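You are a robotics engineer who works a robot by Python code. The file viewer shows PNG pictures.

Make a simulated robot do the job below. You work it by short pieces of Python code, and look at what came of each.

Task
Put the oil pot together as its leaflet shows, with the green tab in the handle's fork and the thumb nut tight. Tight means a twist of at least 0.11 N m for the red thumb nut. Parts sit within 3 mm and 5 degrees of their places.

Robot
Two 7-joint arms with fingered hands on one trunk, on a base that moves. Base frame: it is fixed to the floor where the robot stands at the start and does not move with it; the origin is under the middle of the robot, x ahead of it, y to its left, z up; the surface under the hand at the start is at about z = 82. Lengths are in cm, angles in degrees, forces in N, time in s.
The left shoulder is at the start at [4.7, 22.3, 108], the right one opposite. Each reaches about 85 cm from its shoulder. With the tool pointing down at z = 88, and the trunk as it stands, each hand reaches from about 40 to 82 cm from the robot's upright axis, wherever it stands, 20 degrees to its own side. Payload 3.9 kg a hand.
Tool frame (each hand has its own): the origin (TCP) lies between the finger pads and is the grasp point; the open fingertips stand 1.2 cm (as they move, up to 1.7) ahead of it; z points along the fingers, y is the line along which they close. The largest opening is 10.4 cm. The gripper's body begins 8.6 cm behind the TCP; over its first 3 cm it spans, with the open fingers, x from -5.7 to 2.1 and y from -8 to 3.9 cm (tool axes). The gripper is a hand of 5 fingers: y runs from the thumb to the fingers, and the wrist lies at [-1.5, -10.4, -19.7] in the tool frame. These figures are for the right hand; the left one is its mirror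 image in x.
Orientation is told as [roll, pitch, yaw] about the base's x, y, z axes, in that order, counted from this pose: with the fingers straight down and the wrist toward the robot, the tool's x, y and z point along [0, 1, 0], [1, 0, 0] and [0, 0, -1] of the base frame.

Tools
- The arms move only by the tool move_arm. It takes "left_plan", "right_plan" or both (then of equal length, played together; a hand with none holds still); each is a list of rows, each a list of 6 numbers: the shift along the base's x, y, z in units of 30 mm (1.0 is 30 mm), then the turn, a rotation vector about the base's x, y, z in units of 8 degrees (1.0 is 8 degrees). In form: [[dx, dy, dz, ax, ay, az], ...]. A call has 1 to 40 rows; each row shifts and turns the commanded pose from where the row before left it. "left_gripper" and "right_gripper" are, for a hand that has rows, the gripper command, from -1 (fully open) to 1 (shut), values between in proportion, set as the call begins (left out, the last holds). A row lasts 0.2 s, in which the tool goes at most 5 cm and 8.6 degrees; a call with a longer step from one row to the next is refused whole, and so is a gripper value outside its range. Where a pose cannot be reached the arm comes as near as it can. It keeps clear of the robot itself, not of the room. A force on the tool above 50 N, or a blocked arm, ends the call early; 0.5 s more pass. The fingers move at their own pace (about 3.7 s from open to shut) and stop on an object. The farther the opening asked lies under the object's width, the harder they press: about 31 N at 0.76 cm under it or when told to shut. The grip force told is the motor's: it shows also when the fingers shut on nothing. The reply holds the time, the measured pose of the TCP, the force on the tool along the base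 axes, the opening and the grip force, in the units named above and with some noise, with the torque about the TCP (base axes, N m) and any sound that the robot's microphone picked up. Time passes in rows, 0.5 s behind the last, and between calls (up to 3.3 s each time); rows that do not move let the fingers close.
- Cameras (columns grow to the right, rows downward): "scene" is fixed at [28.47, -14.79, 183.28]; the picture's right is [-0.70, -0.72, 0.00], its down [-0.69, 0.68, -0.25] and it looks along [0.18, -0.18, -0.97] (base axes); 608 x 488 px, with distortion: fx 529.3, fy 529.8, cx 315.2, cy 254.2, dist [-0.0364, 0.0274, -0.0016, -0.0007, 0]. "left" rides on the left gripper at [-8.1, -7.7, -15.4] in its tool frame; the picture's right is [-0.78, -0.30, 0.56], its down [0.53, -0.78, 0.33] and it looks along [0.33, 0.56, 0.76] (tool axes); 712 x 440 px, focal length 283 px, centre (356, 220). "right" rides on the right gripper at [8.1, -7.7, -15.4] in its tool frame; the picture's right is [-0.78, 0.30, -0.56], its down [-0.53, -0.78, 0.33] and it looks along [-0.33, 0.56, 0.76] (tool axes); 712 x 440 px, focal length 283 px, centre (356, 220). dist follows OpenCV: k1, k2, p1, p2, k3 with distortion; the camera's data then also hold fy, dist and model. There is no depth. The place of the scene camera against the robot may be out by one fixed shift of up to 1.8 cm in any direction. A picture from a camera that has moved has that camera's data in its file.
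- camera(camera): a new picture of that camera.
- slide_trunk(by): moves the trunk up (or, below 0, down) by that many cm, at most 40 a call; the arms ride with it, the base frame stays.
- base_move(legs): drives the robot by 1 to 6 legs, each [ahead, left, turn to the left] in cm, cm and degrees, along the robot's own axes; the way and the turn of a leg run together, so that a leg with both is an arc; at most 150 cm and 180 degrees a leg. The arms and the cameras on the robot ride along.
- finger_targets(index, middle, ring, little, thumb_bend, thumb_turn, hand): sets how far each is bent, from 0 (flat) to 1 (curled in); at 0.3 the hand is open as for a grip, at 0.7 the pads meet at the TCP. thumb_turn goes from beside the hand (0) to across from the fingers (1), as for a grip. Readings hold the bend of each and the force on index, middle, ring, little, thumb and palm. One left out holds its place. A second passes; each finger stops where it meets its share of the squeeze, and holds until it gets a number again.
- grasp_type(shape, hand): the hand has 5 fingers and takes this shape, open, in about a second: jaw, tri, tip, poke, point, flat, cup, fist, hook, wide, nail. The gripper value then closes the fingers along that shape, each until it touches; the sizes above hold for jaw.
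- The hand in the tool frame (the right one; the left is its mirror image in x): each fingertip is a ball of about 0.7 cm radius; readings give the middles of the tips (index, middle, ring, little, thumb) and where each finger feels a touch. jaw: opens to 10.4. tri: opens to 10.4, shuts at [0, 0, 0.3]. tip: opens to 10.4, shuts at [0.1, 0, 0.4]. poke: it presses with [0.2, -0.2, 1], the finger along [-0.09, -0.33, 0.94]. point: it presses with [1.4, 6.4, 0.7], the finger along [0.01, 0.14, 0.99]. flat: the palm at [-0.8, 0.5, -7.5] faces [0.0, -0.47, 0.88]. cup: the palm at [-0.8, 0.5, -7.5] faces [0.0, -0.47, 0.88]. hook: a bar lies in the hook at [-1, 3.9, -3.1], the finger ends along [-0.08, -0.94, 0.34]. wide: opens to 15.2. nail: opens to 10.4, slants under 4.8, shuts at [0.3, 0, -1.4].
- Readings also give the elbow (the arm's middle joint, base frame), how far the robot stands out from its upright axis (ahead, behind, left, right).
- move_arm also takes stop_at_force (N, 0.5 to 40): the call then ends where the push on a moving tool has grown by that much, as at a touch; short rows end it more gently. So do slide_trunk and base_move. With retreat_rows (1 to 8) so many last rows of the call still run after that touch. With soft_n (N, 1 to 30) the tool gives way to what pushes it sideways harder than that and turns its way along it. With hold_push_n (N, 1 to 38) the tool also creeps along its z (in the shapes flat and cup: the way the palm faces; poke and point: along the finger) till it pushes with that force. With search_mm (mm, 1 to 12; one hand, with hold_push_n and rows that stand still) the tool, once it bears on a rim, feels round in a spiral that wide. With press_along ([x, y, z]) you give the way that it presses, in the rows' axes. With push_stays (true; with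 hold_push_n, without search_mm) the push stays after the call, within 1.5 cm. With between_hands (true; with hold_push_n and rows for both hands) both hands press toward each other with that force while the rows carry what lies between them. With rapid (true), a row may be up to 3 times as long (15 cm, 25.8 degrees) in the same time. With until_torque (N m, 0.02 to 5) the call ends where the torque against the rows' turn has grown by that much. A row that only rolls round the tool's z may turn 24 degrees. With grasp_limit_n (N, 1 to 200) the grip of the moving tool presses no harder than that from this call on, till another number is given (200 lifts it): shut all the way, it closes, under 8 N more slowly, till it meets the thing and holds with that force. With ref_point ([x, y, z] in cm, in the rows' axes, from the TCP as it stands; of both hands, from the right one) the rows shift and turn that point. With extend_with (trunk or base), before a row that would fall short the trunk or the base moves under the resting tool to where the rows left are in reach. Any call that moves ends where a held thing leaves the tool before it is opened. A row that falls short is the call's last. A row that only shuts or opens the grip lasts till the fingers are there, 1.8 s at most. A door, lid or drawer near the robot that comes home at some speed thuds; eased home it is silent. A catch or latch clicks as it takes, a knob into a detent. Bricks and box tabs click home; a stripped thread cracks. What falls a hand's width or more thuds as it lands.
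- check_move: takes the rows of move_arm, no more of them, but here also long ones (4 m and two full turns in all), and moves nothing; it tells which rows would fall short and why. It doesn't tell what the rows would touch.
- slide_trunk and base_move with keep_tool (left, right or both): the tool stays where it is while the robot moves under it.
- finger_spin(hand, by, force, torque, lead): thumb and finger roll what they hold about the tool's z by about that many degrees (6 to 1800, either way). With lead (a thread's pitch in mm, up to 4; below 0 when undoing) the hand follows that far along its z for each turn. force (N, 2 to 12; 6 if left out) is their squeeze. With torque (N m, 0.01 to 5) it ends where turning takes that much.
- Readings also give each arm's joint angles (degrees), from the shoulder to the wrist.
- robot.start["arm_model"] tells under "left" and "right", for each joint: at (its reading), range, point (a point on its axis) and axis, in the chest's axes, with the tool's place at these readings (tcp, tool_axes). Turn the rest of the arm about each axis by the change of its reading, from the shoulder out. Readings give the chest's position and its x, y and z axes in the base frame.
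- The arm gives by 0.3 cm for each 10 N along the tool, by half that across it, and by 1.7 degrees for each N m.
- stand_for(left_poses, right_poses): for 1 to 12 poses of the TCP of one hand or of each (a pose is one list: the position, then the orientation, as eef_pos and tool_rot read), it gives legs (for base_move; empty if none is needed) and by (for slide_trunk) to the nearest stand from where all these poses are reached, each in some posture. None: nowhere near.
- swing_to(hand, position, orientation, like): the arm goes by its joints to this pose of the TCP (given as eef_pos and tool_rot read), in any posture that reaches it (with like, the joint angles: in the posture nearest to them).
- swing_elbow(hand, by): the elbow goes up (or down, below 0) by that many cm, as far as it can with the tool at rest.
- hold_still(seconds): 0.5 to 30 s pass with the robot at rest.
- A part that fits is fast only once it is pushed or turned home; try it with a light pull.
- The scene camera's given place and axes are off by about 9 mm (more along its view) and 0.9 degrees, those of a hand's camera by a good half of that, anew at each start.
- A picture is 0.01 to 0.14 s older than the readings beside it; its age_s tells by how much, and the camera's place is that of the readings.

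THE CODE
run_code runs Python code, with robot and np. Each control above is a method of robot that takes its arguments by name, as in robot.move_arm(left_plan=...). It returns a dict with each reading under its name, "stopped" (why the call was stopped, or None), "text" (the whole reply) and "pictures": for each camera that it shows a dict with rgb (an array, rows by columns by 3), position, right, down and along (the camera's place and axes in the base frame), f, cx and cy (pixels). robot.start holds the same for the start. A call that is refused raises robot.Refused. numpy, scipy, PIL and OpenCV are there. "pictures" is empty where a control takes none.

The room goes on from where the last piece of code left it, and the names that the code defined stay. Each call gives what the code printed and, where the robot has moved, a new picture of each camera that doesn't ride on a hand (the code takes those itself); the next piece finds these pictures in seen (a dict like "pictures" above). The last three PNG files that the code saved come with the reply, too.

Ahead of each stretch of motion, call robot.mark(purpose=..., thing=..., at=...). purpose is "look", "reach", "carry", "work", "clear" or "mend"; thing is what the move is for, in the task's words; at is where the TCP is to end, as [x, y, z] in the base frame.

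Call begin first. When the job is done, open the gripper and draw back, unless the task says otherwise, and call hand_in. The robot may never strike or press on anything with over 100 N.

Request:
begin()

```text
The code runs in /workdir/runs/start0.
time: 0.0
left_eef_pos: [36.44, -5.81, 118.59]
left_tool_rot: [0.1, 0.0, 0.0]
left_contact_force: [0.7, 0.4, 0.8]
left_torque: [0.02, -0.02, -0.02]
left_finger_gap: 10.37
left_gripper_force: 0.1
left_shape: jaw
left_bend: [0.3, 0.3, 0.3, 0.3, 0.3, 0.97]
left_finger forces: [0.0, 0.0, 0.0, 0.0, 0.1, 0.0]
left_fingertips: [[-0.62, 5.81, 0.32], [1.11, 5.85, 0.42], [2.75, 6.0, 0.01], [4.28, 5.74, -1.93], [-0.05, -5.97, 0.21]]
left_joint angles: [145.8, 9.4, -82.3, 95.1, 102.2, -98.3, 87.4]
left_elbow: [26.37, 25.81, 132.46]
right_eef_pos: [38.17, -42.47, 109.35]
right_tool_rot: [0.1, 0.0, 0.0]
right_contact_force: [0.1, 0.1, 0.1]
right_torque: [0.0, 0.0, -0.02]
right_finger_gap: 10.39
right_gripper_force: 0.0
right_shape: jaw
right_bend: [0.3, 0.3, 0.3, 0.3, 0.3, 0.97]
right_finger forces: [0.0, 0.0, 0.1, 0.0, 0.0, 0.0]
right_fingertips: [[0.58, 5.77, 0.31], [-1.1, 5.89, 0.44], [-2.78, 5.83, -0.01], [-4.26, 5.76, -1.94], [0.0, -5.97, 0.2]]
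right_joint angles: [68.4, 82.1, -12.7, 113.4, -92.2, 103.4, -154.4]
right_elbow: [9.77, -54.66, 107.44]
trunk travel left (down, up): [-20.1, 19.0]
robot x, y, heading: [-0.54, -0.07, -0.1]
stands out: [45.8, 41.5, 31.1, 61.8]
chest position: [0.85, -0.26, 108.4]
chest axes: [[0.9915, 0.0003, -0.1303], [0.0, 1.0, 0.0022], [0.1303, -0.0022, 0.9915]]
at 0 s; pictures: scene
```

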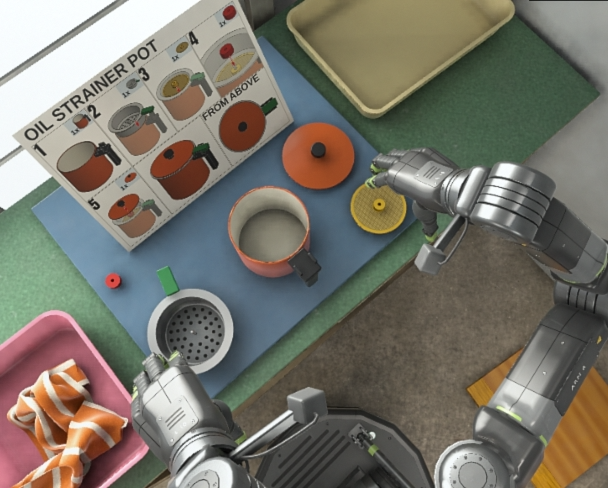

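```python
from PIL import Image
import cv2
print(robot.start.keys())
print(robot.start['arm_model'])
P={}
for c in ['scene','left','right']:
    r=robot.camera(camera=c)
    p=r['pictures'][c]; P[c]=p
    print(c,{k:v for k,v in p.items() if k!='rgb'})
s=P['scene']['rgb']
Image.fromarray(s[0:260,0:310]).resize((1550,1300),Image.LANCZOS).save('a.png')
Image.fromarray(P['left']['rgb']).resize((1424,880),Image.LANCZOS).save('b.png')
Image.fromarray(P['right']['rgb']).resize((1424,880),Image.LANCZOS).save('c.png')
```

```text
dict_keys(['stopped', 'text', 'time', 'left_eef_pos', 'left_tool_rot', 'left_contact_force', 'left_torque', 'left_finger_gap', 'left_gripper_force', 'left_shape', 'left_bend', 'left_finger forces', 'left_fingertips', 'left_joint angles', 'left_elbow', 'right_eef_pos', 'right_tool_rot', 'right_contact_force', 'right_torque', 'right_finger_gap', 'right_gripper_force', 'right_shape', 'right_bend', 'right_finger forces', 'right_fingertips', 'right_joint angles', 'right_elbow', 'trunk travel left (down, up)', 'robot x, y, heading', 'stands out', 'chest position', 'chest axes', 'pictures', 'arm_model'])
{'left': {'at': [145.83, 9.41, -82.3, 95.09, 102.16, -98.3, 87.37], 'range': [[-66.0, 170.0], [-23.0, 147.0], [-147.0, 147.0], [2.0, 144.0], [-164.0, 164.0], [-115.0, 115.0], [-172.0, 172.0]], 'point': [[3.94, 15.59, 0.02], [3.94, 22.54, 0.01], [9.38, 24.17, 8.03], [22.04, 26.0, 27.17], [22.47, 16.59, 30.17], [21.05, -3.72, 33.01], [24.9, -3.74, 29.09]], 'axis': [[-0.0003, -1.0, 0.0022], [-0.8277, 0.0015, 0.5612], [-0.5537, -0.1652, -0.8162], [0.8325, -0.1335, -0.5378], [0.0692, 0.988, -0.1382], [-0.7127, -0.048, -0.6998], [-0.7007, 0.0027, 0.7135]], 'slides': [False, False, False, False, False, False, False], 'tcp': [33.97, -5.29, 14.82], 'tool_axes': [[0.0004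, 1.0, -0.0035], [0.9915, 0.0001, 0.1302], [0.1302, -0.0035, -0.9915]]}, 'right': {'at': [68.43, 82.1, -12.68, 113.42, -92.22, 103.4, -154.39], 'range': [[-66.0, 170.0], [-23.0, 147.0], [-147.0, 147.0], [2.0, 144.0], [-164.0, 164.0], [-115.0, 115.0], [-172.0, 172.0]], 'point': [[3.93, -15.12, 0.09], [3.93, -22.07, 0.1], [5.18, -31.8, -0.37], [9.23, -54.46, 0.18], [14.4, -52.16, 8.28], [23.93, -43.46, 24.29], [27.78, -43.48, 20.37]], 'axis': [[-0.0003, -1.0, 0.0022], [-0.3672, -0.0019, -0.9302], [0.1276, -0.9906, -0.0483], [-0.8183, -0.1327, 0.5593], [0.4636, 0.423, 0.7786], [-0.3079, 0.9008, -0.306], [0.7008, -0.0028, -0.7134]], 'slides': [False, False, False, False, False, False, False], 'tcp': [36.86, -42.03, 6.09], 'tool_axes': [[0.0004, 1.0, -0.0035], [0.9915, 0.0001, 0.1304], [0.1304, -0.0035, -0.9915]]}}
scene {'position': array([ 28.47, -14.79, 183.28]), 'right': array([-0.6978, -0.7163,  0.    ]), 'down': array([-0.6931,  0.6751, -0.2526]), 'along': array([ 0.1809, -0.1762, -0.9676]), 'f': 529.3, 'cx': 315.2, 'cy': 254.2, 'fy': 529.8, 'dist': array([-0.0364,  0.0274, -0.0016, -0.0007,  0.    ]), 'model': 'radial', 'age_s': 0.065}
left {'position': array([ 28.74, -13.8 , 133.93]), 'right': array([-0.2964, -0.7751, -0.558 ]), 'down': array([-0.7772,  0.5353, -0.3308]), 'along': array([ 0.5551,  0.3356, -0.7611]), 'f': 283.3, 'cx': 356.0, 'cy': 220.0, 'age_s': 0.039}
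right {'position': array([ 30.57, -34.43, 124.74]), 'right': array([ 0.2962, -0.7763,  0.5565]), 'down': array([-0.7769, -0.5347, -0.3323]), 'along': array([ 0.5555, -0.334 , -0.7615]), 'f': 283.3, 'cx': 356.0, 'cy': 220.0, 'age_s': 0.038}
at 0 s; pictures: a.png, b.png, c.png
```

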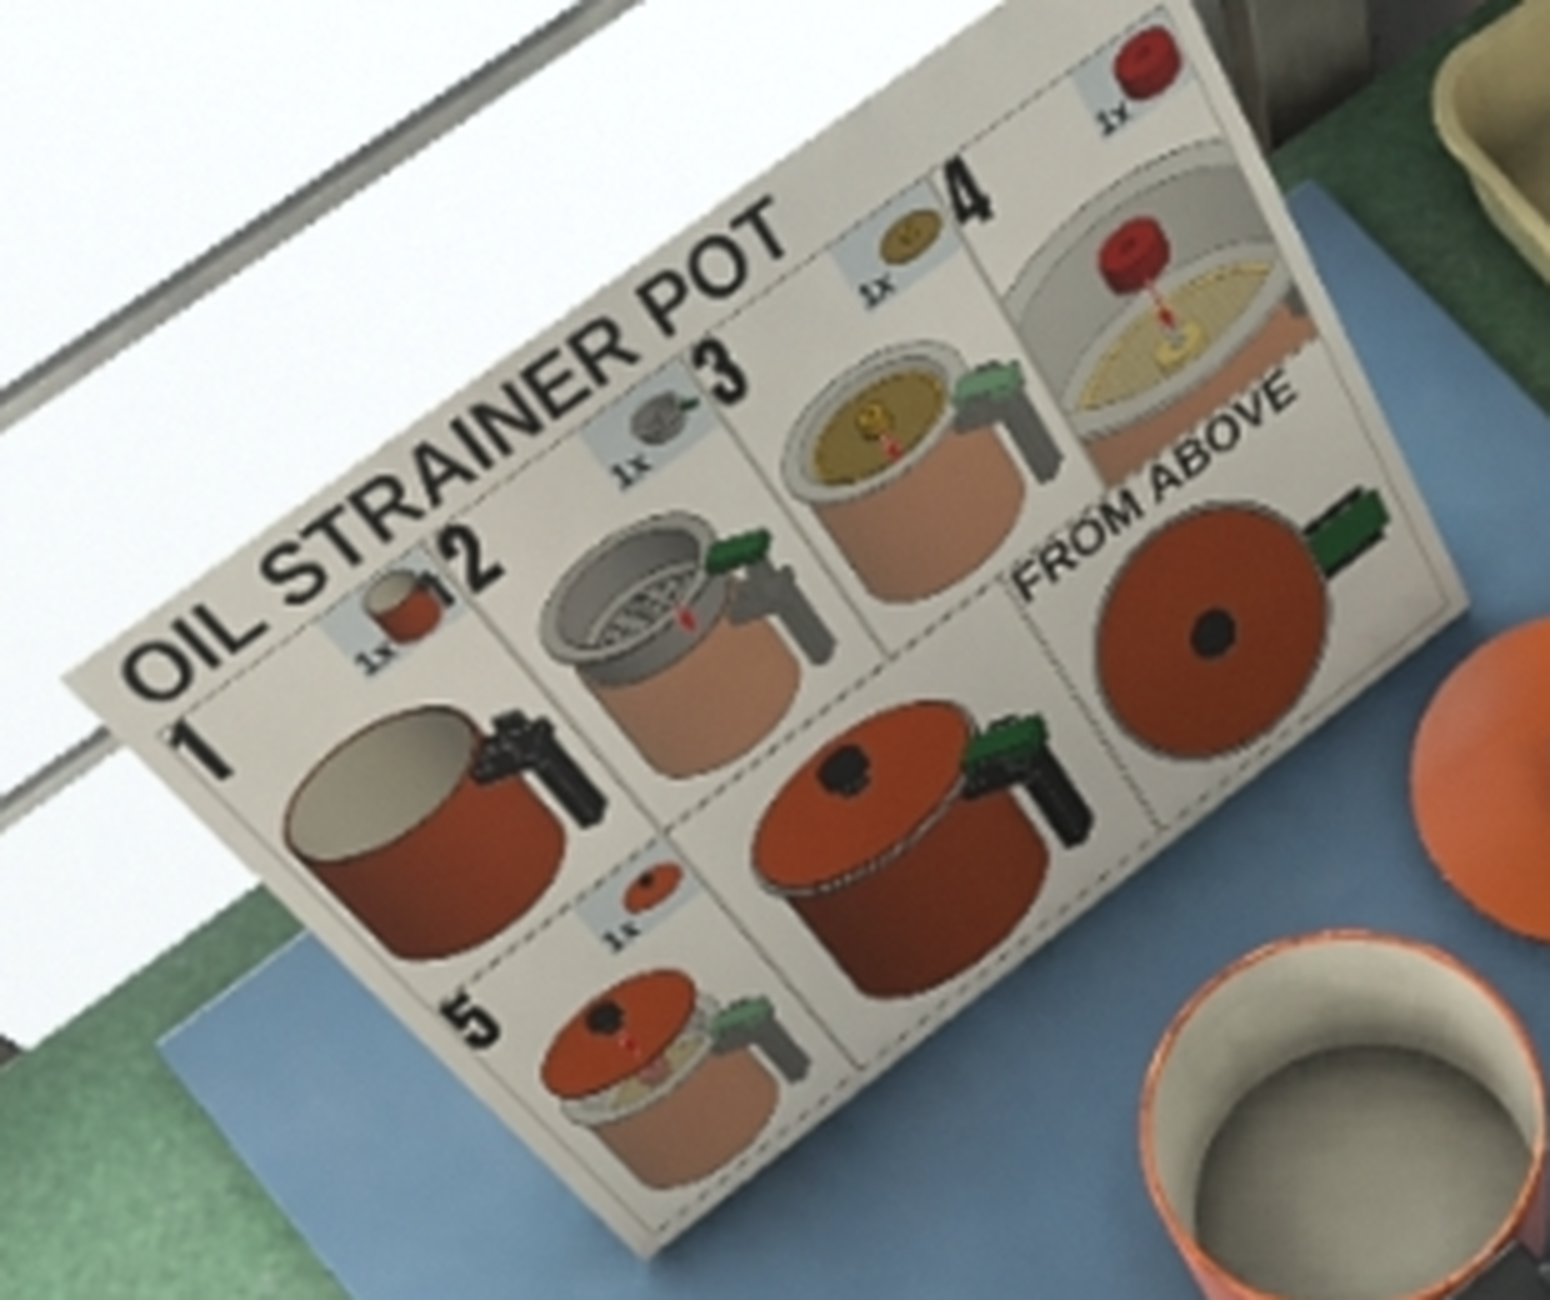

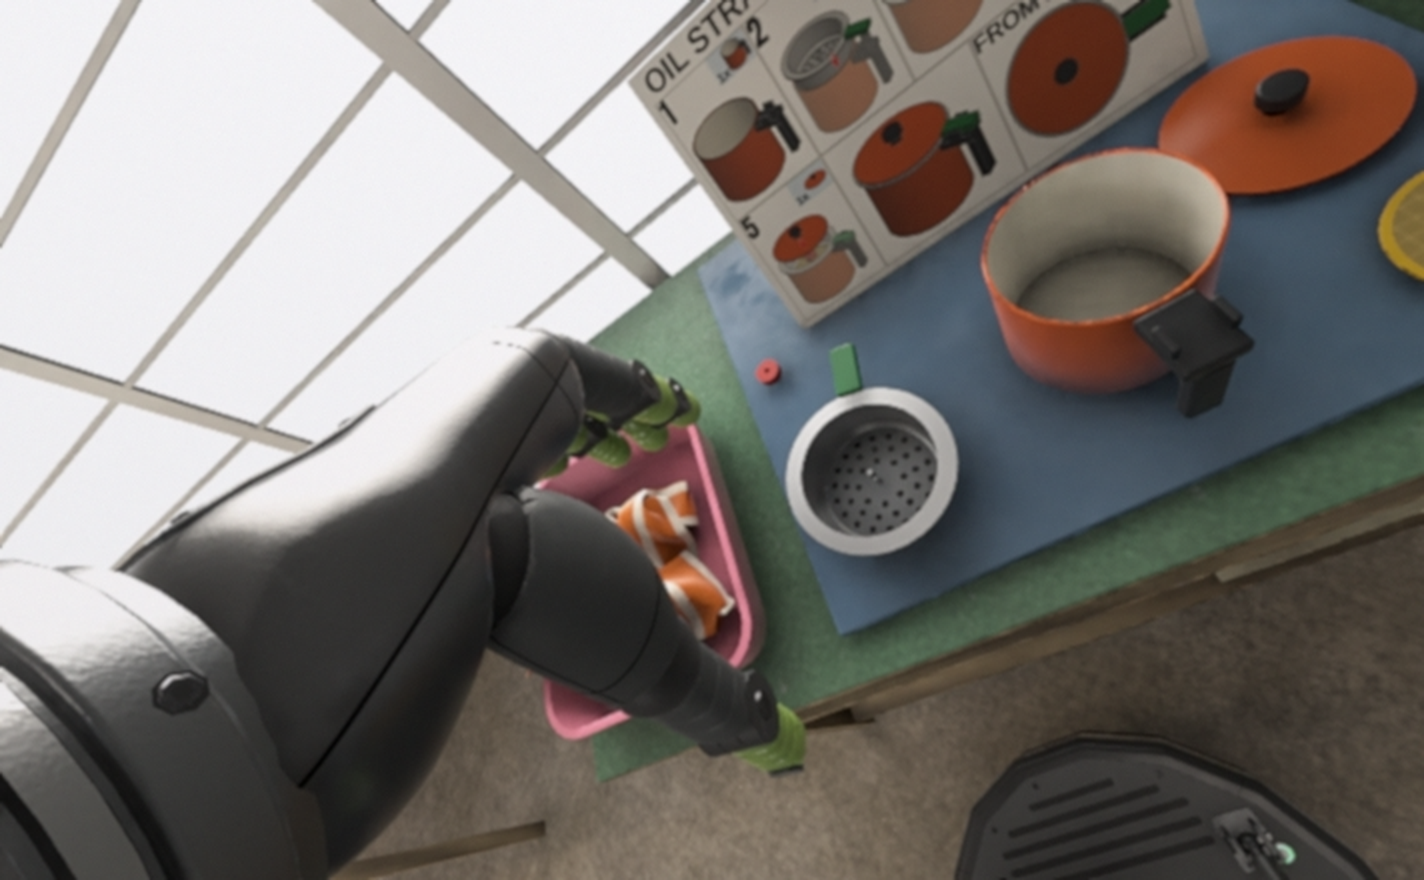

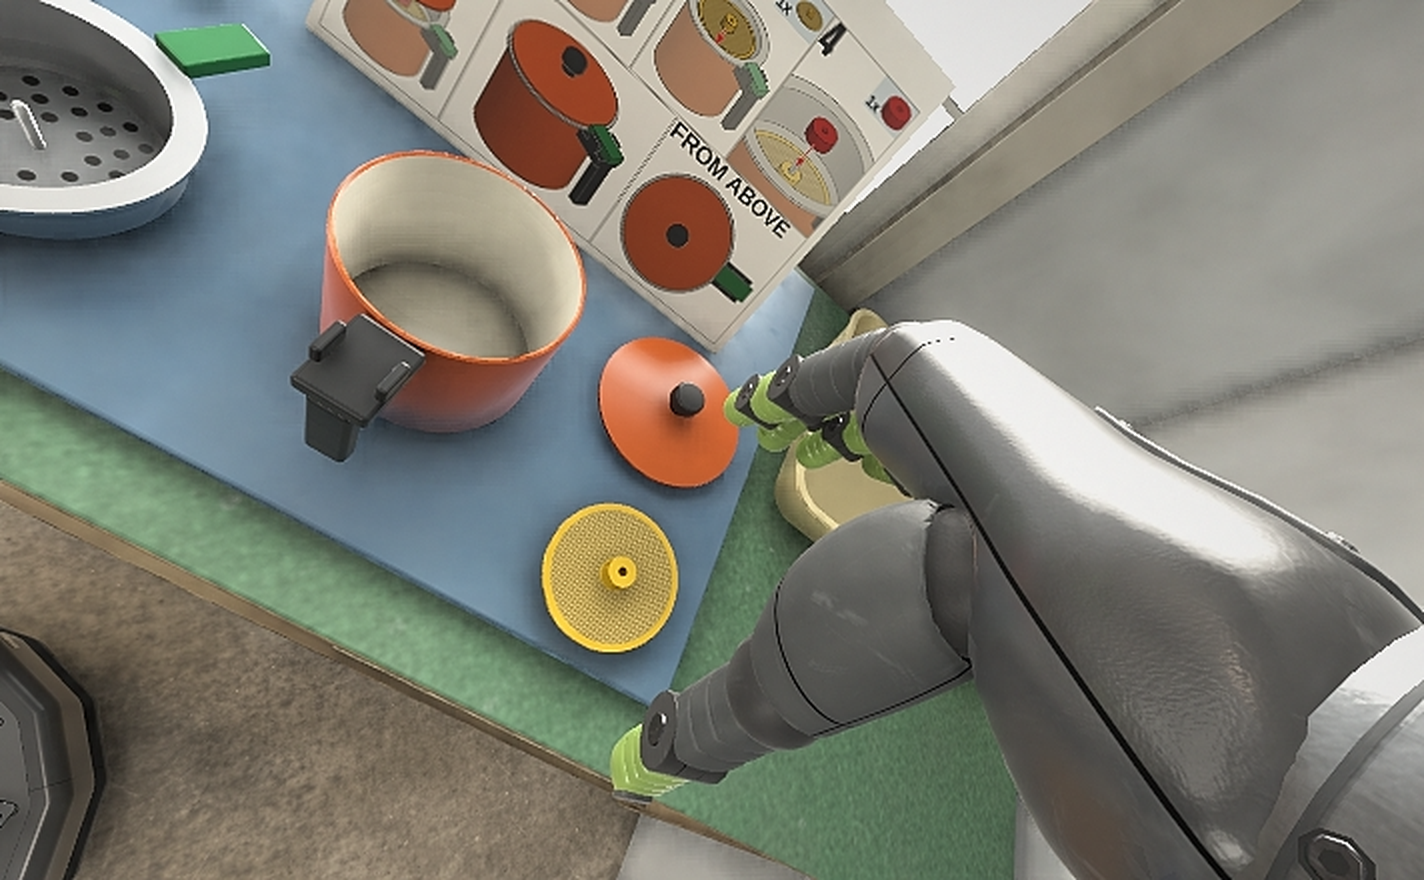

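```python
import pickle
def grab(c,n=6):
    acc=[];
    for i in range(n):
        p=robot.camera(camera=c)['pictures'][c]; acc.append(p['rgb'].astype(np.float32))
    p=dict(p); p['rgb']=np.clip(np.mean(acc,0)+.5,0,255).astype(np.uint8); return p
P0={c:grab(c,8) for c in ['scene','left','right']}
def crop(p,x0,y0,x1,y1,s,name,marks=(),grid=True):
    im=cv2.resize(np.ascontiguousarray(p['rgb'][y0:y1,x0:x1]),None,fx=s,fy=s,interpolation=cv2.INTER_CUBIC)
    if grid:
        st=10 if s>=5 else 20 if s>=3 else 50
        for x in range((x0//st+1)*st,x1,st):
            X=int((x-x0+.5)*s); cv2.line(im,(X,0),(X,8),(255,255,0),1); cv2.putText(im,str(x),(X-12,20),0,.4,(255,255,0),1)
        for y in range((y0//st+1)*st,y1,st):
            Y=int((y-y0+.5)*s); cv2.line(im,(0,Y),(8,Y),(255,255,0),1); cv2.putText(im,str(y),(10,Y+4),0,.4,(255,255,0),1)
    for m in marks:
        for u,v in np.atleast_2d(m):
            if np.isfinite(u) and abs(u)<1e4 and abs(v)<1e4: cv2.circle(im,(int((u-x0+.5)*s),int((v-y0+.5)*s)),1,(255,0,255),-1)
    Image.fromarray(im).save(name)
crop(P0['scene'],90,250,250,390,8,'a.png')
crop(P0['scene'],215,110,425,300,6,'b.png')
crop(P0['right'],0,0,310,240,5,'c.png')
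print(robot.camera(camera='scene')['time'])
```

```text
Traceback (most recent call last):
  File "code2", line 24, in <module>
    print(robot.camera(camera='scene')['time'])
          ~~~~~~~~~~~~~~~~~~~~~~~~~~~~^^^^^^^^
KeyError: 'time'
at 0 s; pictures: a.png, b.png, c.png
```

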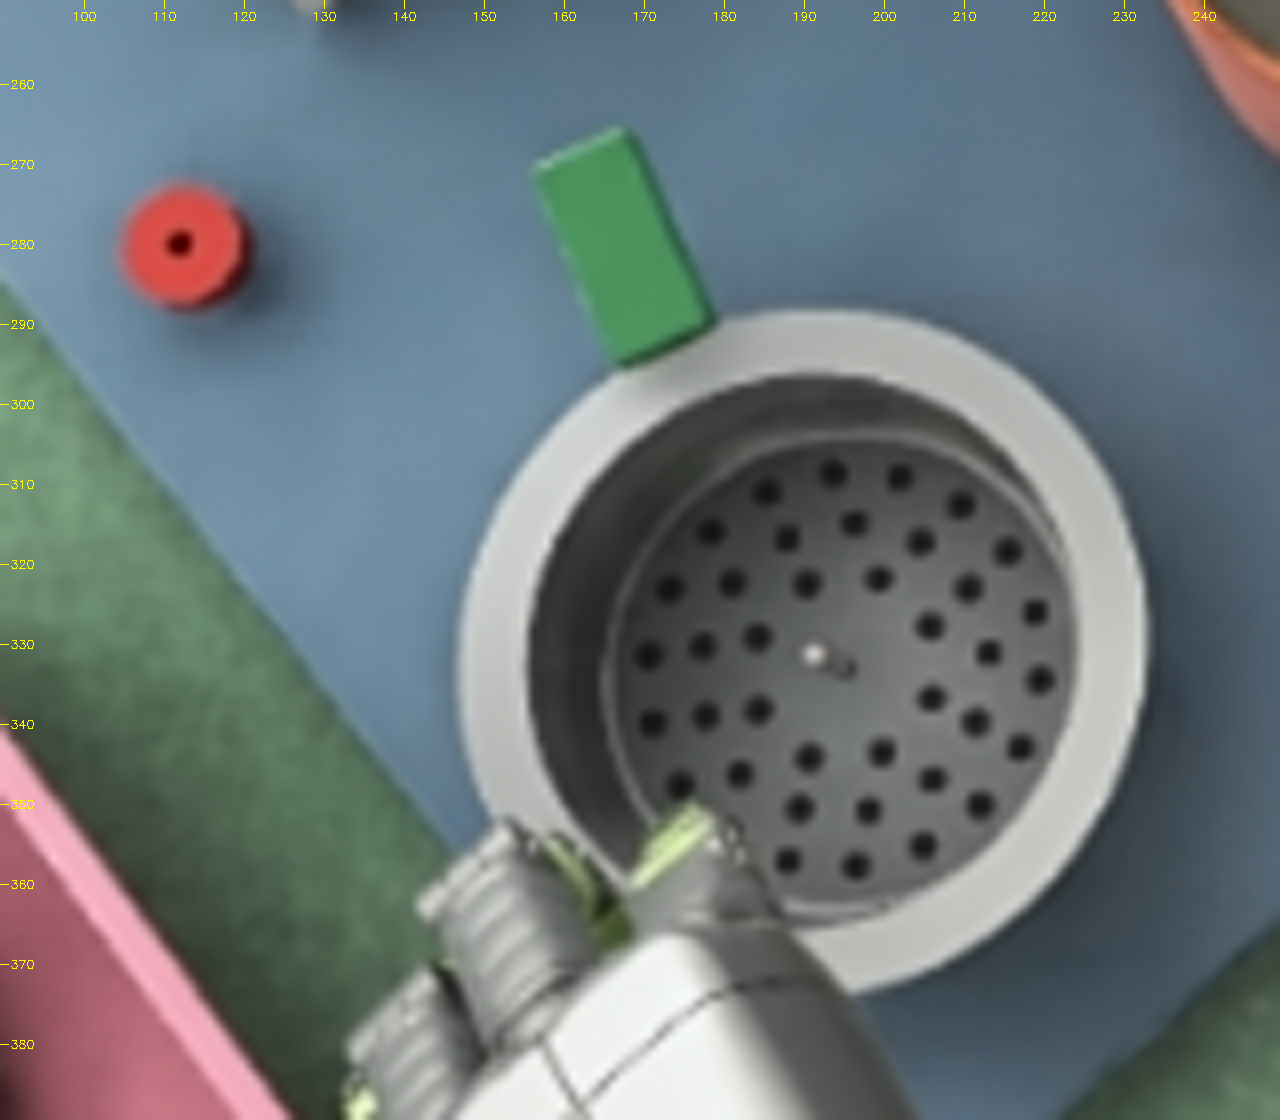

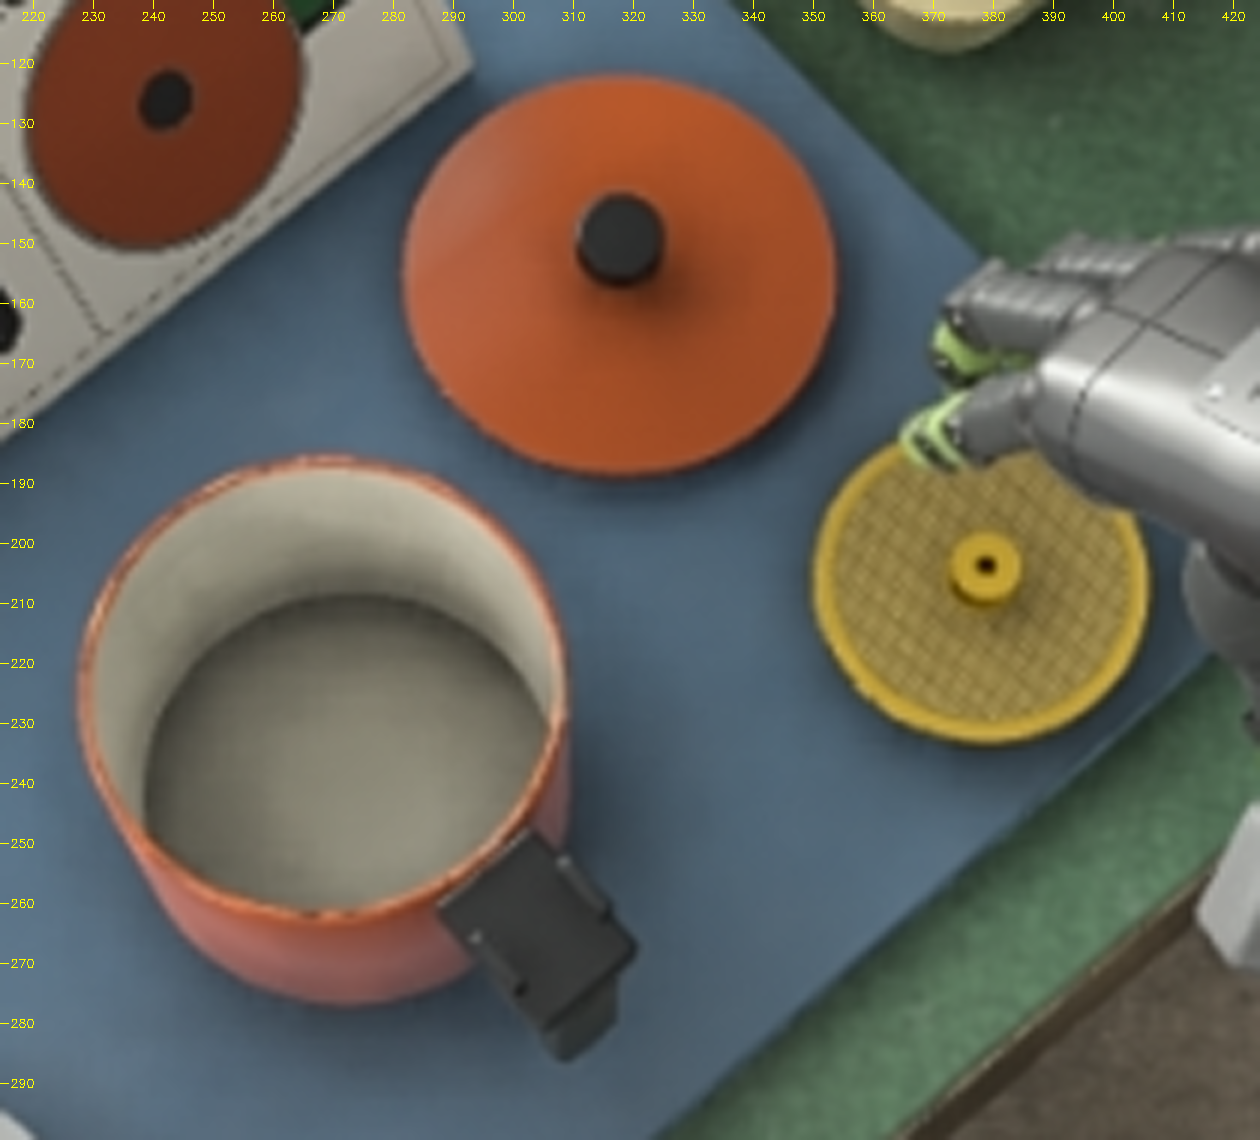

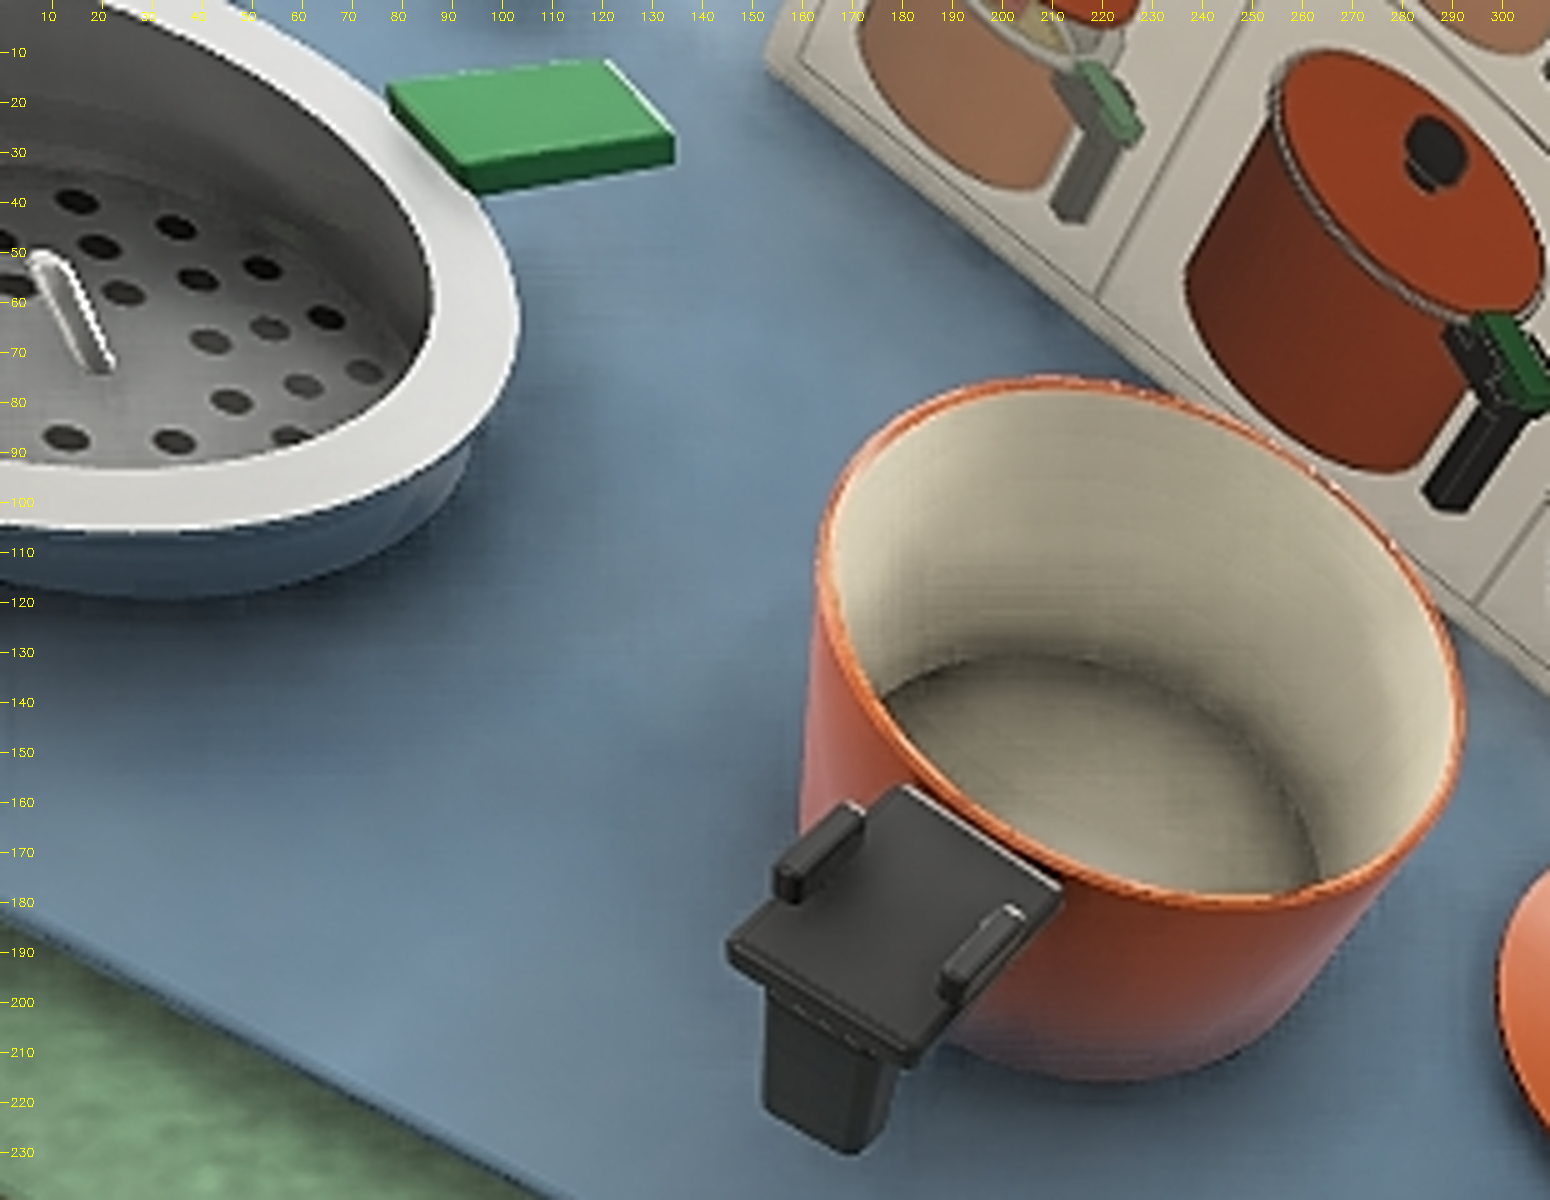

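```python
crop(P0['left'],340,120,500,330,7,'a.png')
crop(P0['left'],480,0,712,220,6,'b.png')
crop(P0['right'],255,120,420,360,6,'c.png')
```

```text
at 0 s; pictures: a.png, b.png, c.png
```

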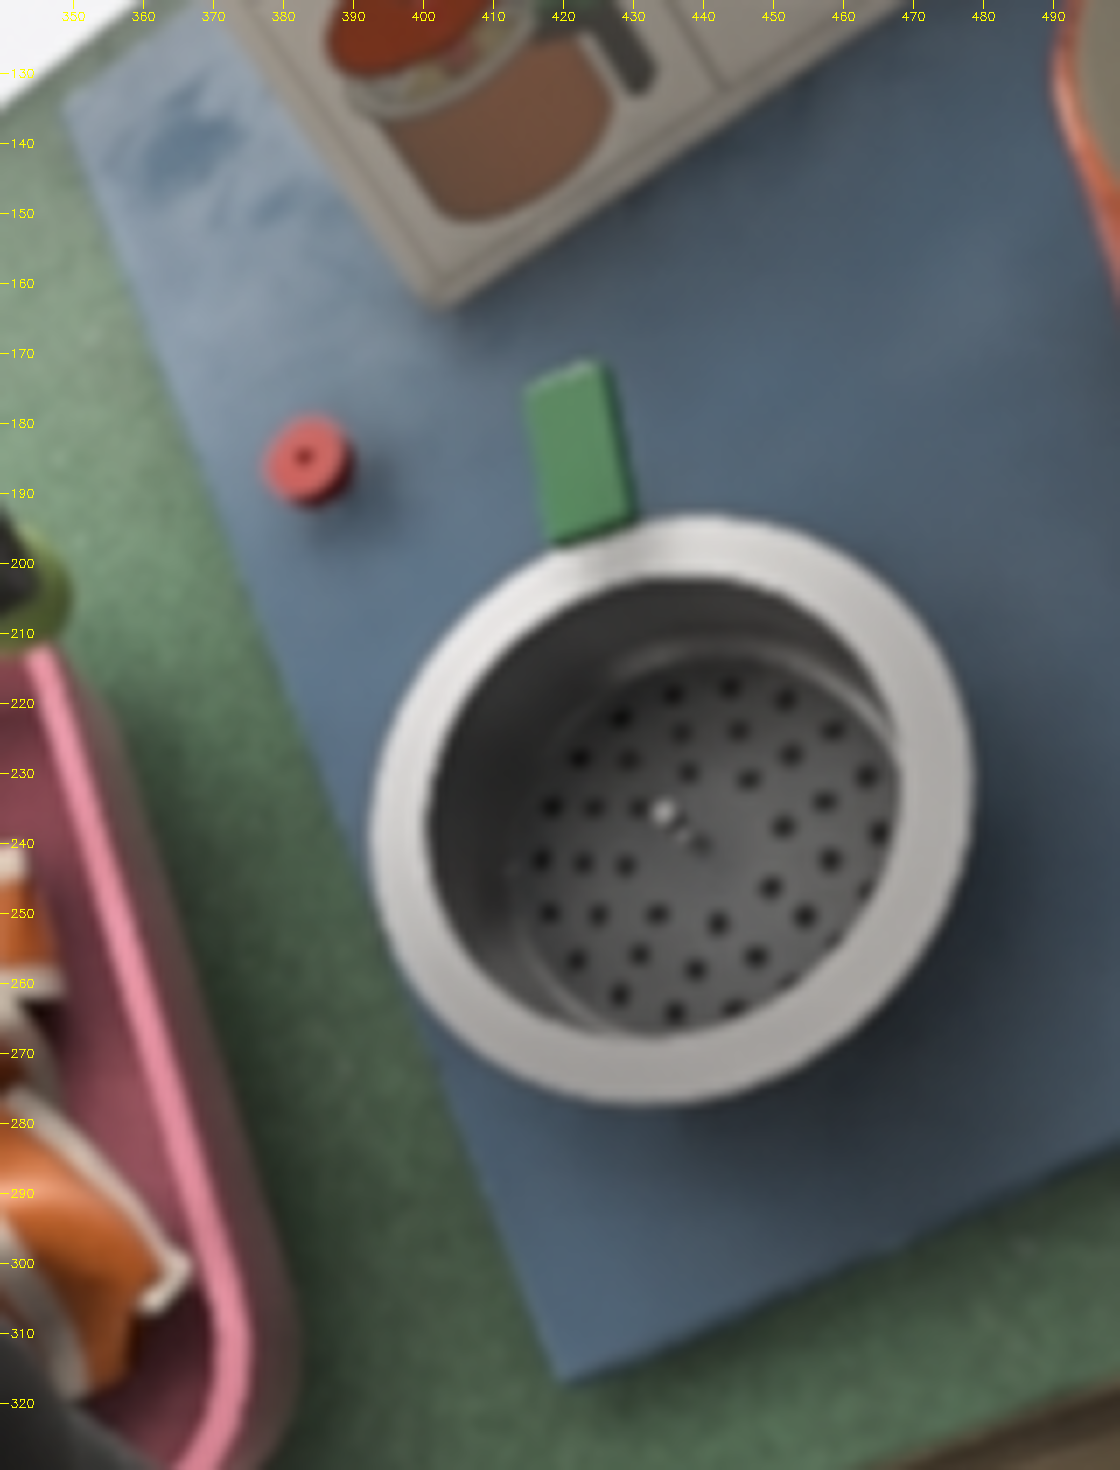

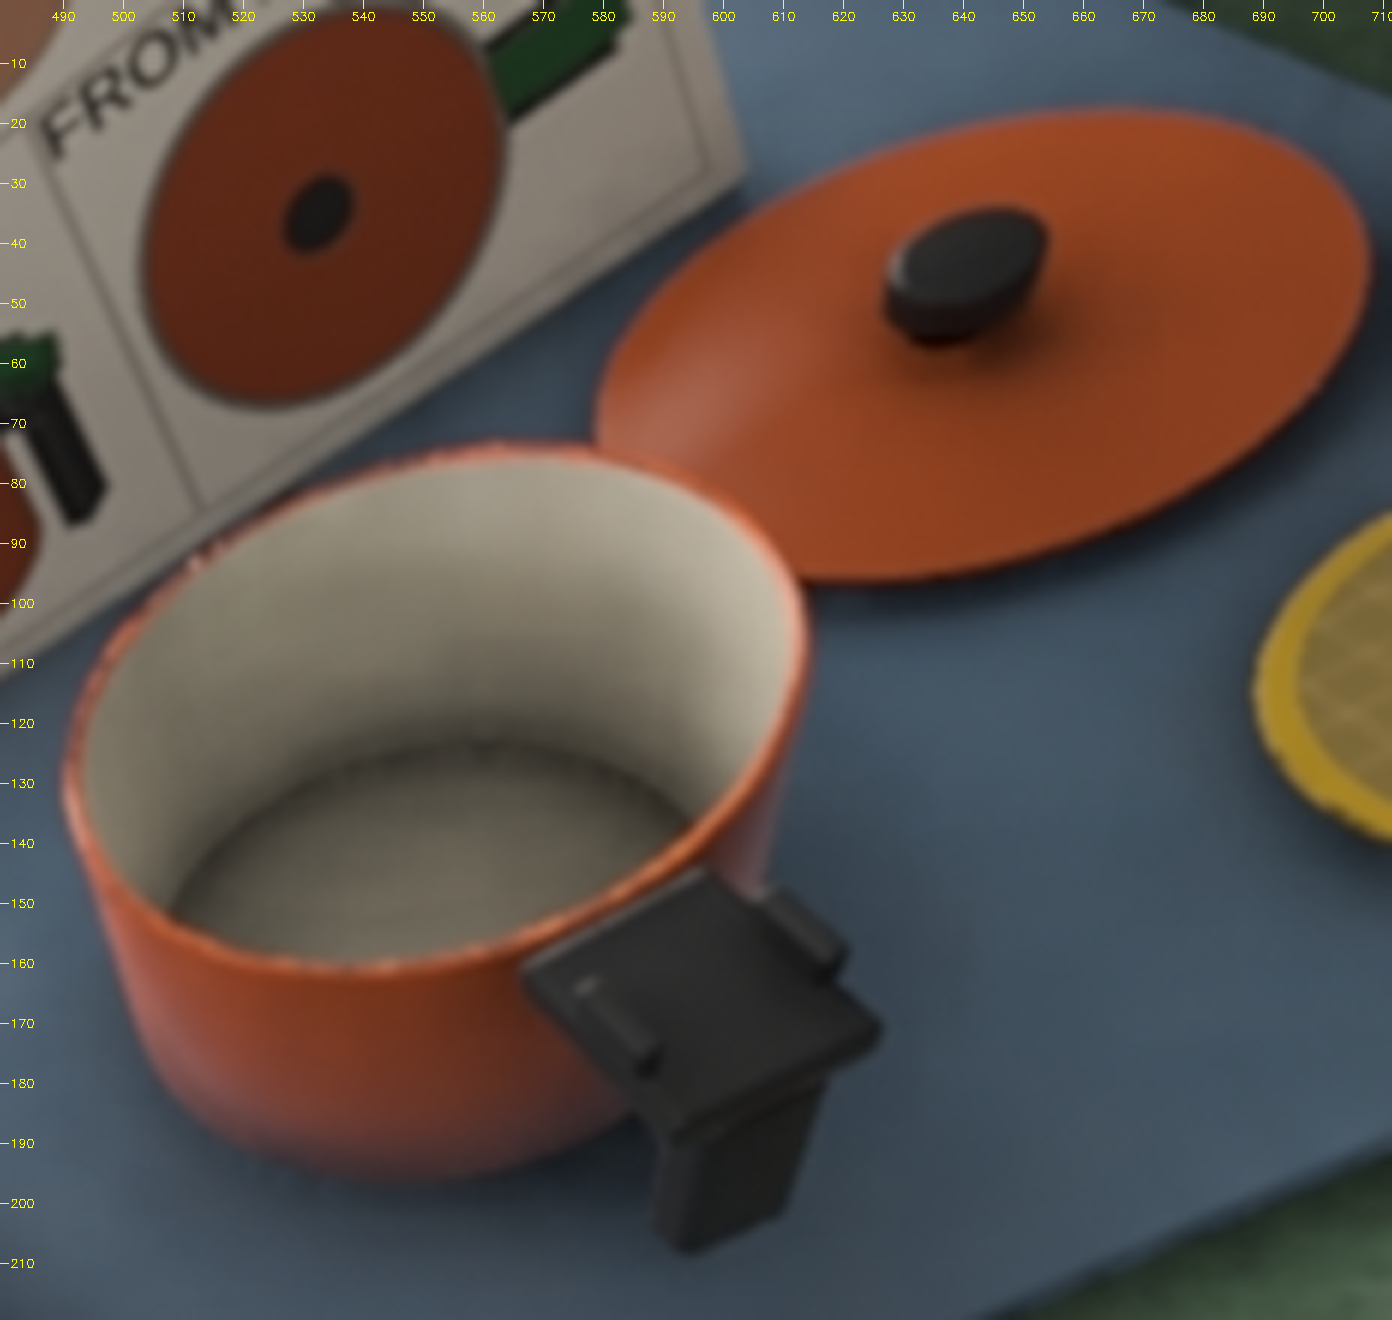

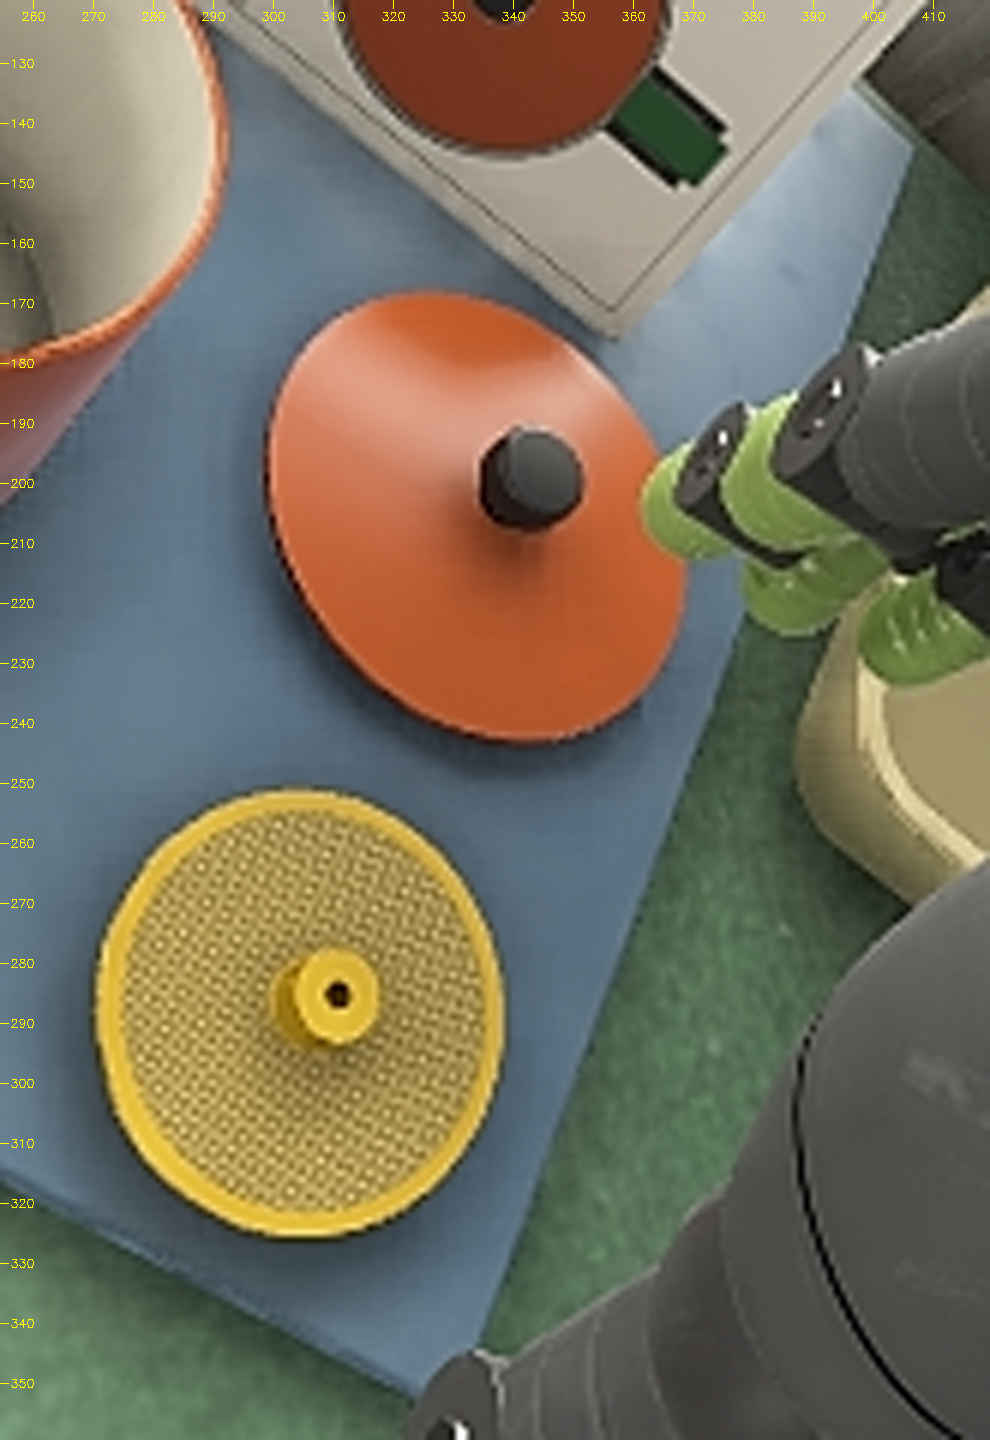

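```python
from scipy.spatial.transform import Rotation as Rot
from scipy.optimize import least_squares
from scipy.ndimage import map_coordinates, gaussian_filter
R0=np.array([[0,1,0],[1,0,0],[0,0,-1]],float).T
def Rtool(rpy): return Rot.from_euler('xyz',rpy,degrees=True).as_matrix()@R0
def rpy_of(R): return Rot.from_matrix(R@R0.T).as_euler('xyz',degrees=True)
CAL={c:np.zeros(6) for c in ['scene','left','right']}
for c in P0: P0[c]['name']=c
def campose(p,cal=None):
    d=(cal or CAL)[p['name']]
    R=np.array([p['right'],p['down'],p['along']]).T
    U,_,V=np.linalg.svd(R); R=U@V
    return np.array(p['position'])+R@d[:3], R@Rot.from_rotvec(np.radians(d[3:])).as_matrix()
def proj(p,X,cal=None):
    t,R=campose(p,cal); q=(np.atleast_2d(X)-t)@R
    x=q[:,0]/q[:,2]; y=q[:,1]/q[:,2]
    if 'dist' in p:
        k1,k2,p1,p2,k3=p['dist']; r2=x*x+y*y; k=1+k1*r2+k2*r2**2
        x,y=x*k+2*p1*x*y+p2*(r2+2*x*x), y*k+p1*(r2+2*y*y)+2*p2*x*y
    return np.c_[p['f']*x+p['cx'],p.get('fy',p['f'])*y+p['cy']]
def ray(p,uv,cal=None):
    t,R=campose(p,cal); uv=np.atleast_2d(np.array(uv,float))
    K=np.array([[p['f'],0,p['cx']],[0,p.get('fy',p['f']),p['cy']],[0,0,1]])
    n=cv2.undistortPoints(uv[:,None,:],K,np.array(p.get('dist',np.zeros(5)),float))[:,0]
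    d=np.c_[n,np.ones(len(n))]@R.T
    return t,d/np.linalg.norm(d,axis=1)[:,None]
def onz(p,uv,z,cal=None):
    t,d=ray(p,uv,cal); return t+d*((z-t[2])/d[:,2])[:,None]
def tri(obs,cal=None):
    A=np.zeros((3,3));b=np.zeros(3)
    for p,uv in obs:
        t,d=ray(p,uv,cal); M=np.eye(3)-np.outer(d[0],d[0]); A+=M;b+=M@t
    X=np.linalg.solve(A,b); return X,[np.round(proj(p,X,cal)[0]-uv,1) for p,uv in obs]
def cp(x0,y0,s): return lambda X,Y: np.array([x0+X/s-.5,y0+Y/s-.5])
sa,sb,ra,la,lb,rc=cp(90,250,8),cp(215,110,6),cp(0,0,5),cp(340,120,7),cp(480,0,6),cp(255,120,6)
s0=cp(0,0,5)
S,L,Rr=P0['scene'],P0['left'],P0['right']
PT={'nut':[(S,sa(180,243)),(L,la(304,457))],
'tabFL':[(S,sa(533,168)),(L,la(525,388)),(Rr,ra(607,60))],
'tabFR':[(S,sa(625,127)),(L,la(600,360)),(Rr,ra(675,135))],
'tabNR':[(S,sa(710,320)),(L,la(632,513)),(Rr,ra(461,165))],
'tabNL':[(S,sa(620,363)),(L,la(549,541)),(Rr,ra(388,88))],
'post':[(S,sa(813,654)),(L,la(663,811)),(Rr,ra(44,262))],
'h1':[(S,sb(438,905)),(L,lb(521,968)),(Rr,ra(905,787))],
'h2':[(S,sb(527,830)),(L,lb(703,868)),(Rr,ra(1062,885))],
'h3':[(S,sb(637,946)),(L,lb(882,1022)),(Rr,ra(915,1055))],
'h4':[(S,sb(543,1025)),(L,lb(675,1135)),(Rr,ra(727,943))],
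'hub':[(S,sb(986,565)),(Rr,rc(338,994))],
'knob':[(S,sb(621,236)),(L,lb(968,255)),(Rr,rc(537,473))],
'lfR':[(S,sb(472,66)),(L,lb(748,180)),(Rr,rc(617,342))],
'lfRi':[(S,sb(450,62)),(L,lb(708,168)),(Rr,rc(612,311))],
'lfL':[(S,s0(650,1260)),(L,la(440,312)),(Rr,ra(765,65))],
'lfknob':[(S,sb(166,100)),(L,lb(318,214)),(Rr,np.array([338,117.3]))],
'matFL':[(S,s0(158,1043)),(L,la(62,103))],
'lfTL':[(S,s0(62,680)),(L,np.array([314.5,39.5]))],
}
for k,o in PT.items():
    X,e=tri(o); print(k,X.round(2),e)
```

```text
nut [72.12 -0.52 80.26] [array([-0.9,  1.3]), array([ 0.8, -0.9])]
tabFL [63.78 -8.59 88.07] [array([1.5, 4. ]), array([-2.1, -1.8]), array([5.2, 2.5])]
tabFR [ 63.12 -10.74  88.  ] [array([1.3, 3.8]), array([-2. , -1.8]), array([4.6, 2.3])]
tabNR [58.13 -9.3  88.28] [array([1.9, 3.8]), array([-2.3, -1.5]), array([5.9, 1.8])]
tabNL [58.86 -7.12 88.19] [array([1.6, 4. ]), array([-1.8, -1.6]), array([6. , 1.8])]
post [51.17 -5.9  86.29] [array([2.5, 3.8]), array([-2. , -1.3]), array([7.7, 0.3])]
h1 [ 47.33 -26.66  93.4 ] [array([1. , 3.1]), array([-2.2, -1.7]), array([4. , 0.5])]
h2 [ 47.2  -30.18  93.42] [array([1.2, 2.5]), array([-3.1, -1.6]), array([2.8, 0.7])]
h3 [ 42.4  -30.07  93.41] [array([1.6, 2.7]), array([-2.5, -0.8]), array([ 4.2, -1.3])]
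h4 [ 42.48 -26.35  93.51] [array([1.5, 3.7]), array([-2.2, -2.1]), array([ 5.3, -0.8])]
hub [ 46.17 -50.23  80.87] [array([-0.1,  0.1]), array([0.2, 0.1])]
knob [ 62.2  -48.41  84.56] [array([-0.1,  1.2]), array([-2. , -1.4]), array([0.5, 1.6])]
lfR [ 71.89 -50.43  80.82] [array([-0.2,  1.5]), array([-2.1, -3.1]), array([-0.3,  2.4])]
lfRi [ 72.2  -49.54  81.8 ] [array([-0.8,  1.7]), array([-1.4, -2.5]), array([0.3, 2.2])]
lfL [72.4  -6.89 82.77] [array([1.2, 4. ]), array([-2. , -1.6]), array([4.3, 2.6])]
lfknob [ 75.16 -39.79  87.52] [array([-0.5,  2.3]), array([-1.8, -2.6]), array([0.8, 2.5])]
matFL [96.45  2.31 79.23] [array([-1.1,  1.4]), array([ 0.8, -0.9])]
lfTL [ 89.87  -7.73 107.74] [array([ 0.1, -0.1]), array([-0.1,  0.1])]
at 0 s; pictures: none, as the robot has not moved
```

```python
def BA(PT,known=[],zpri={},verbose=True):
    keys=list(PT); X0=np.array([tri(PT[k])[0] for k in keys])
    sig=np.r_[[1.0,1.0,1.3,.55,.55,.55],[.3]*3,[.32]*3,[.3]*3,[.32]*3]
    def un(x): return {'scene':x[:6],'left':x[6:12],'right':x[12:18]},x[18:].reshape(-1,3)
    def f(x):
        cal,X=un(x); r=[x[:18]/sig]
        for k,Xi in zip(keys,X):
            for p,uv in PT[k]: r.append((proj(p,Xi,cal)[0]-uv)/.4)
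            if k in zpri: r.append([(Xi[2]-zpri[k][0])/zpri[k][1]])
        for p,uv,Xk,s in known: r.append((proj(p,Xk,cal)[0]-uv)/s)
        return np.concatenate(r)
    s=least_squares(f,np.r_[CAL['scene'],CAL['left'],CAL['right'],X0.ravel()],loss='soft_l1')
    cal,X=un(s.x); CAL.update(cal)
    if verbose:
        print({k:v.round(2) for k,v in cal.items()},s.cost)
        for k,Xi in zip(keys,X): print(k,Xi.round(2),[np.round(proj(p,Xi)[0]-uv,1).tolist() for p,uv in PT[k]])
    return dict(zip(keys,X))
XX=BA(PT)
st=robot.start
def tips(r,h): return np.array(r[h+'_eef_pos'])+np.array(r[h+'_fingertips'])@Rtool(r[h+'_tool_rot']).T
crop(S,350,130,470,280,8,'a.png',[proj(S,tips(st,'right'))])
crop(Rr,280,160,460,420,5,'b.png',[proj(Rr,tips(st,'right'))])
crop(L,260,160,440,420,5,'c.png',[proj(L,tips(st,'left'))])
```

```text
{'scene': array([ 1.14, -0.49,  1.27, -0.76, -0.19, -0.4 ]), 'left': array([-0.16,  0.  , -0.64,  0.16,  0.23, -0.24]), 'right': array([-0.17, -0.04,  0.39, -0.13,  0.08,  0.12])} 17.011306311457773
nut [68.54 -1.66 84.86] [[-0.1, 0.1], [0.1, -0.1]]
tabFL [62.6  -9.17 89.08] [[0.0, 0.1], [-0.0, -0.1], [-0.0, 0.0]]
tabFR [ 61.93 -11.29  89.04] [[-0.1, -0.1], [0.1, -0.1], [-0.1, 0.0]]
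tabNR [57.13 -9.86 89.21] [[0.2, -0.0], [-0.2, 0.1], [0.1, -0.0]]
tabNL [57.87 -7.72 89.05] [[-0.2, -0.0], [0.3, 0.0], [-0.0, -0.0]]
post [50.41 -6.46 87.01] [[0.2, 0.0], [-0.1, 0.2], [0.1, -0.1]]
h1 [ 46.43 -26.83  94.71] [[-0.4, 0.1], [0.1, -0.1], [-0.0, 0.0]]
h2 [ 46.2  -30.23  95.04] [[0.2, -0.4], [-0.2, -0.3], [-0.3, 0.2]]
h3 [ 41.6  -30.14  94.92] [[0.3, -0.1], [0.1, 0.6], [0.1, -0.3]]
h4 [ 41.75 -26.54  94.75] [[-0.1, 0.8], [-0.0, -0.5], [0.0, 0.2]]
hub [ 44.1  -47.99  86.71] [[0.1, -0.1], [-0.1, -0.0]]
knob [ 59.99 -47.16  87.57] [[-0.1, -0.0], [0.2, 0.5], [0.4, -0.3]]
lfR [ 69.22 -49.1   83.89] [[0.2, 0.0], [-0.4, -0.7], [-0.4, 0.3]]
lfRi [ 69.6  -48.29  84.69] [[-0.5, 0.1], [0.2, 0.0], [0.1, 0.0]]
lfL [70.92 -7.51 83.99] [[0.1, -0.1], [-0.3, 0.1], [-0.0, 0.0]]
lfknob [ 72.79 -39.24  89.63] [[-0.2, 0.1], [0.2, 0.1], [0.1, -0.0]]
matFL [91.61  1.16 83.46] [[-0.0, 0.0], [0.1, -0.1]]
lfTL [ 85.96  -8.28 109.94] [[0.2, -0.2], [-0.2, 0.2]]
at 0 s; pictures: a.png, b.png, c.png
```

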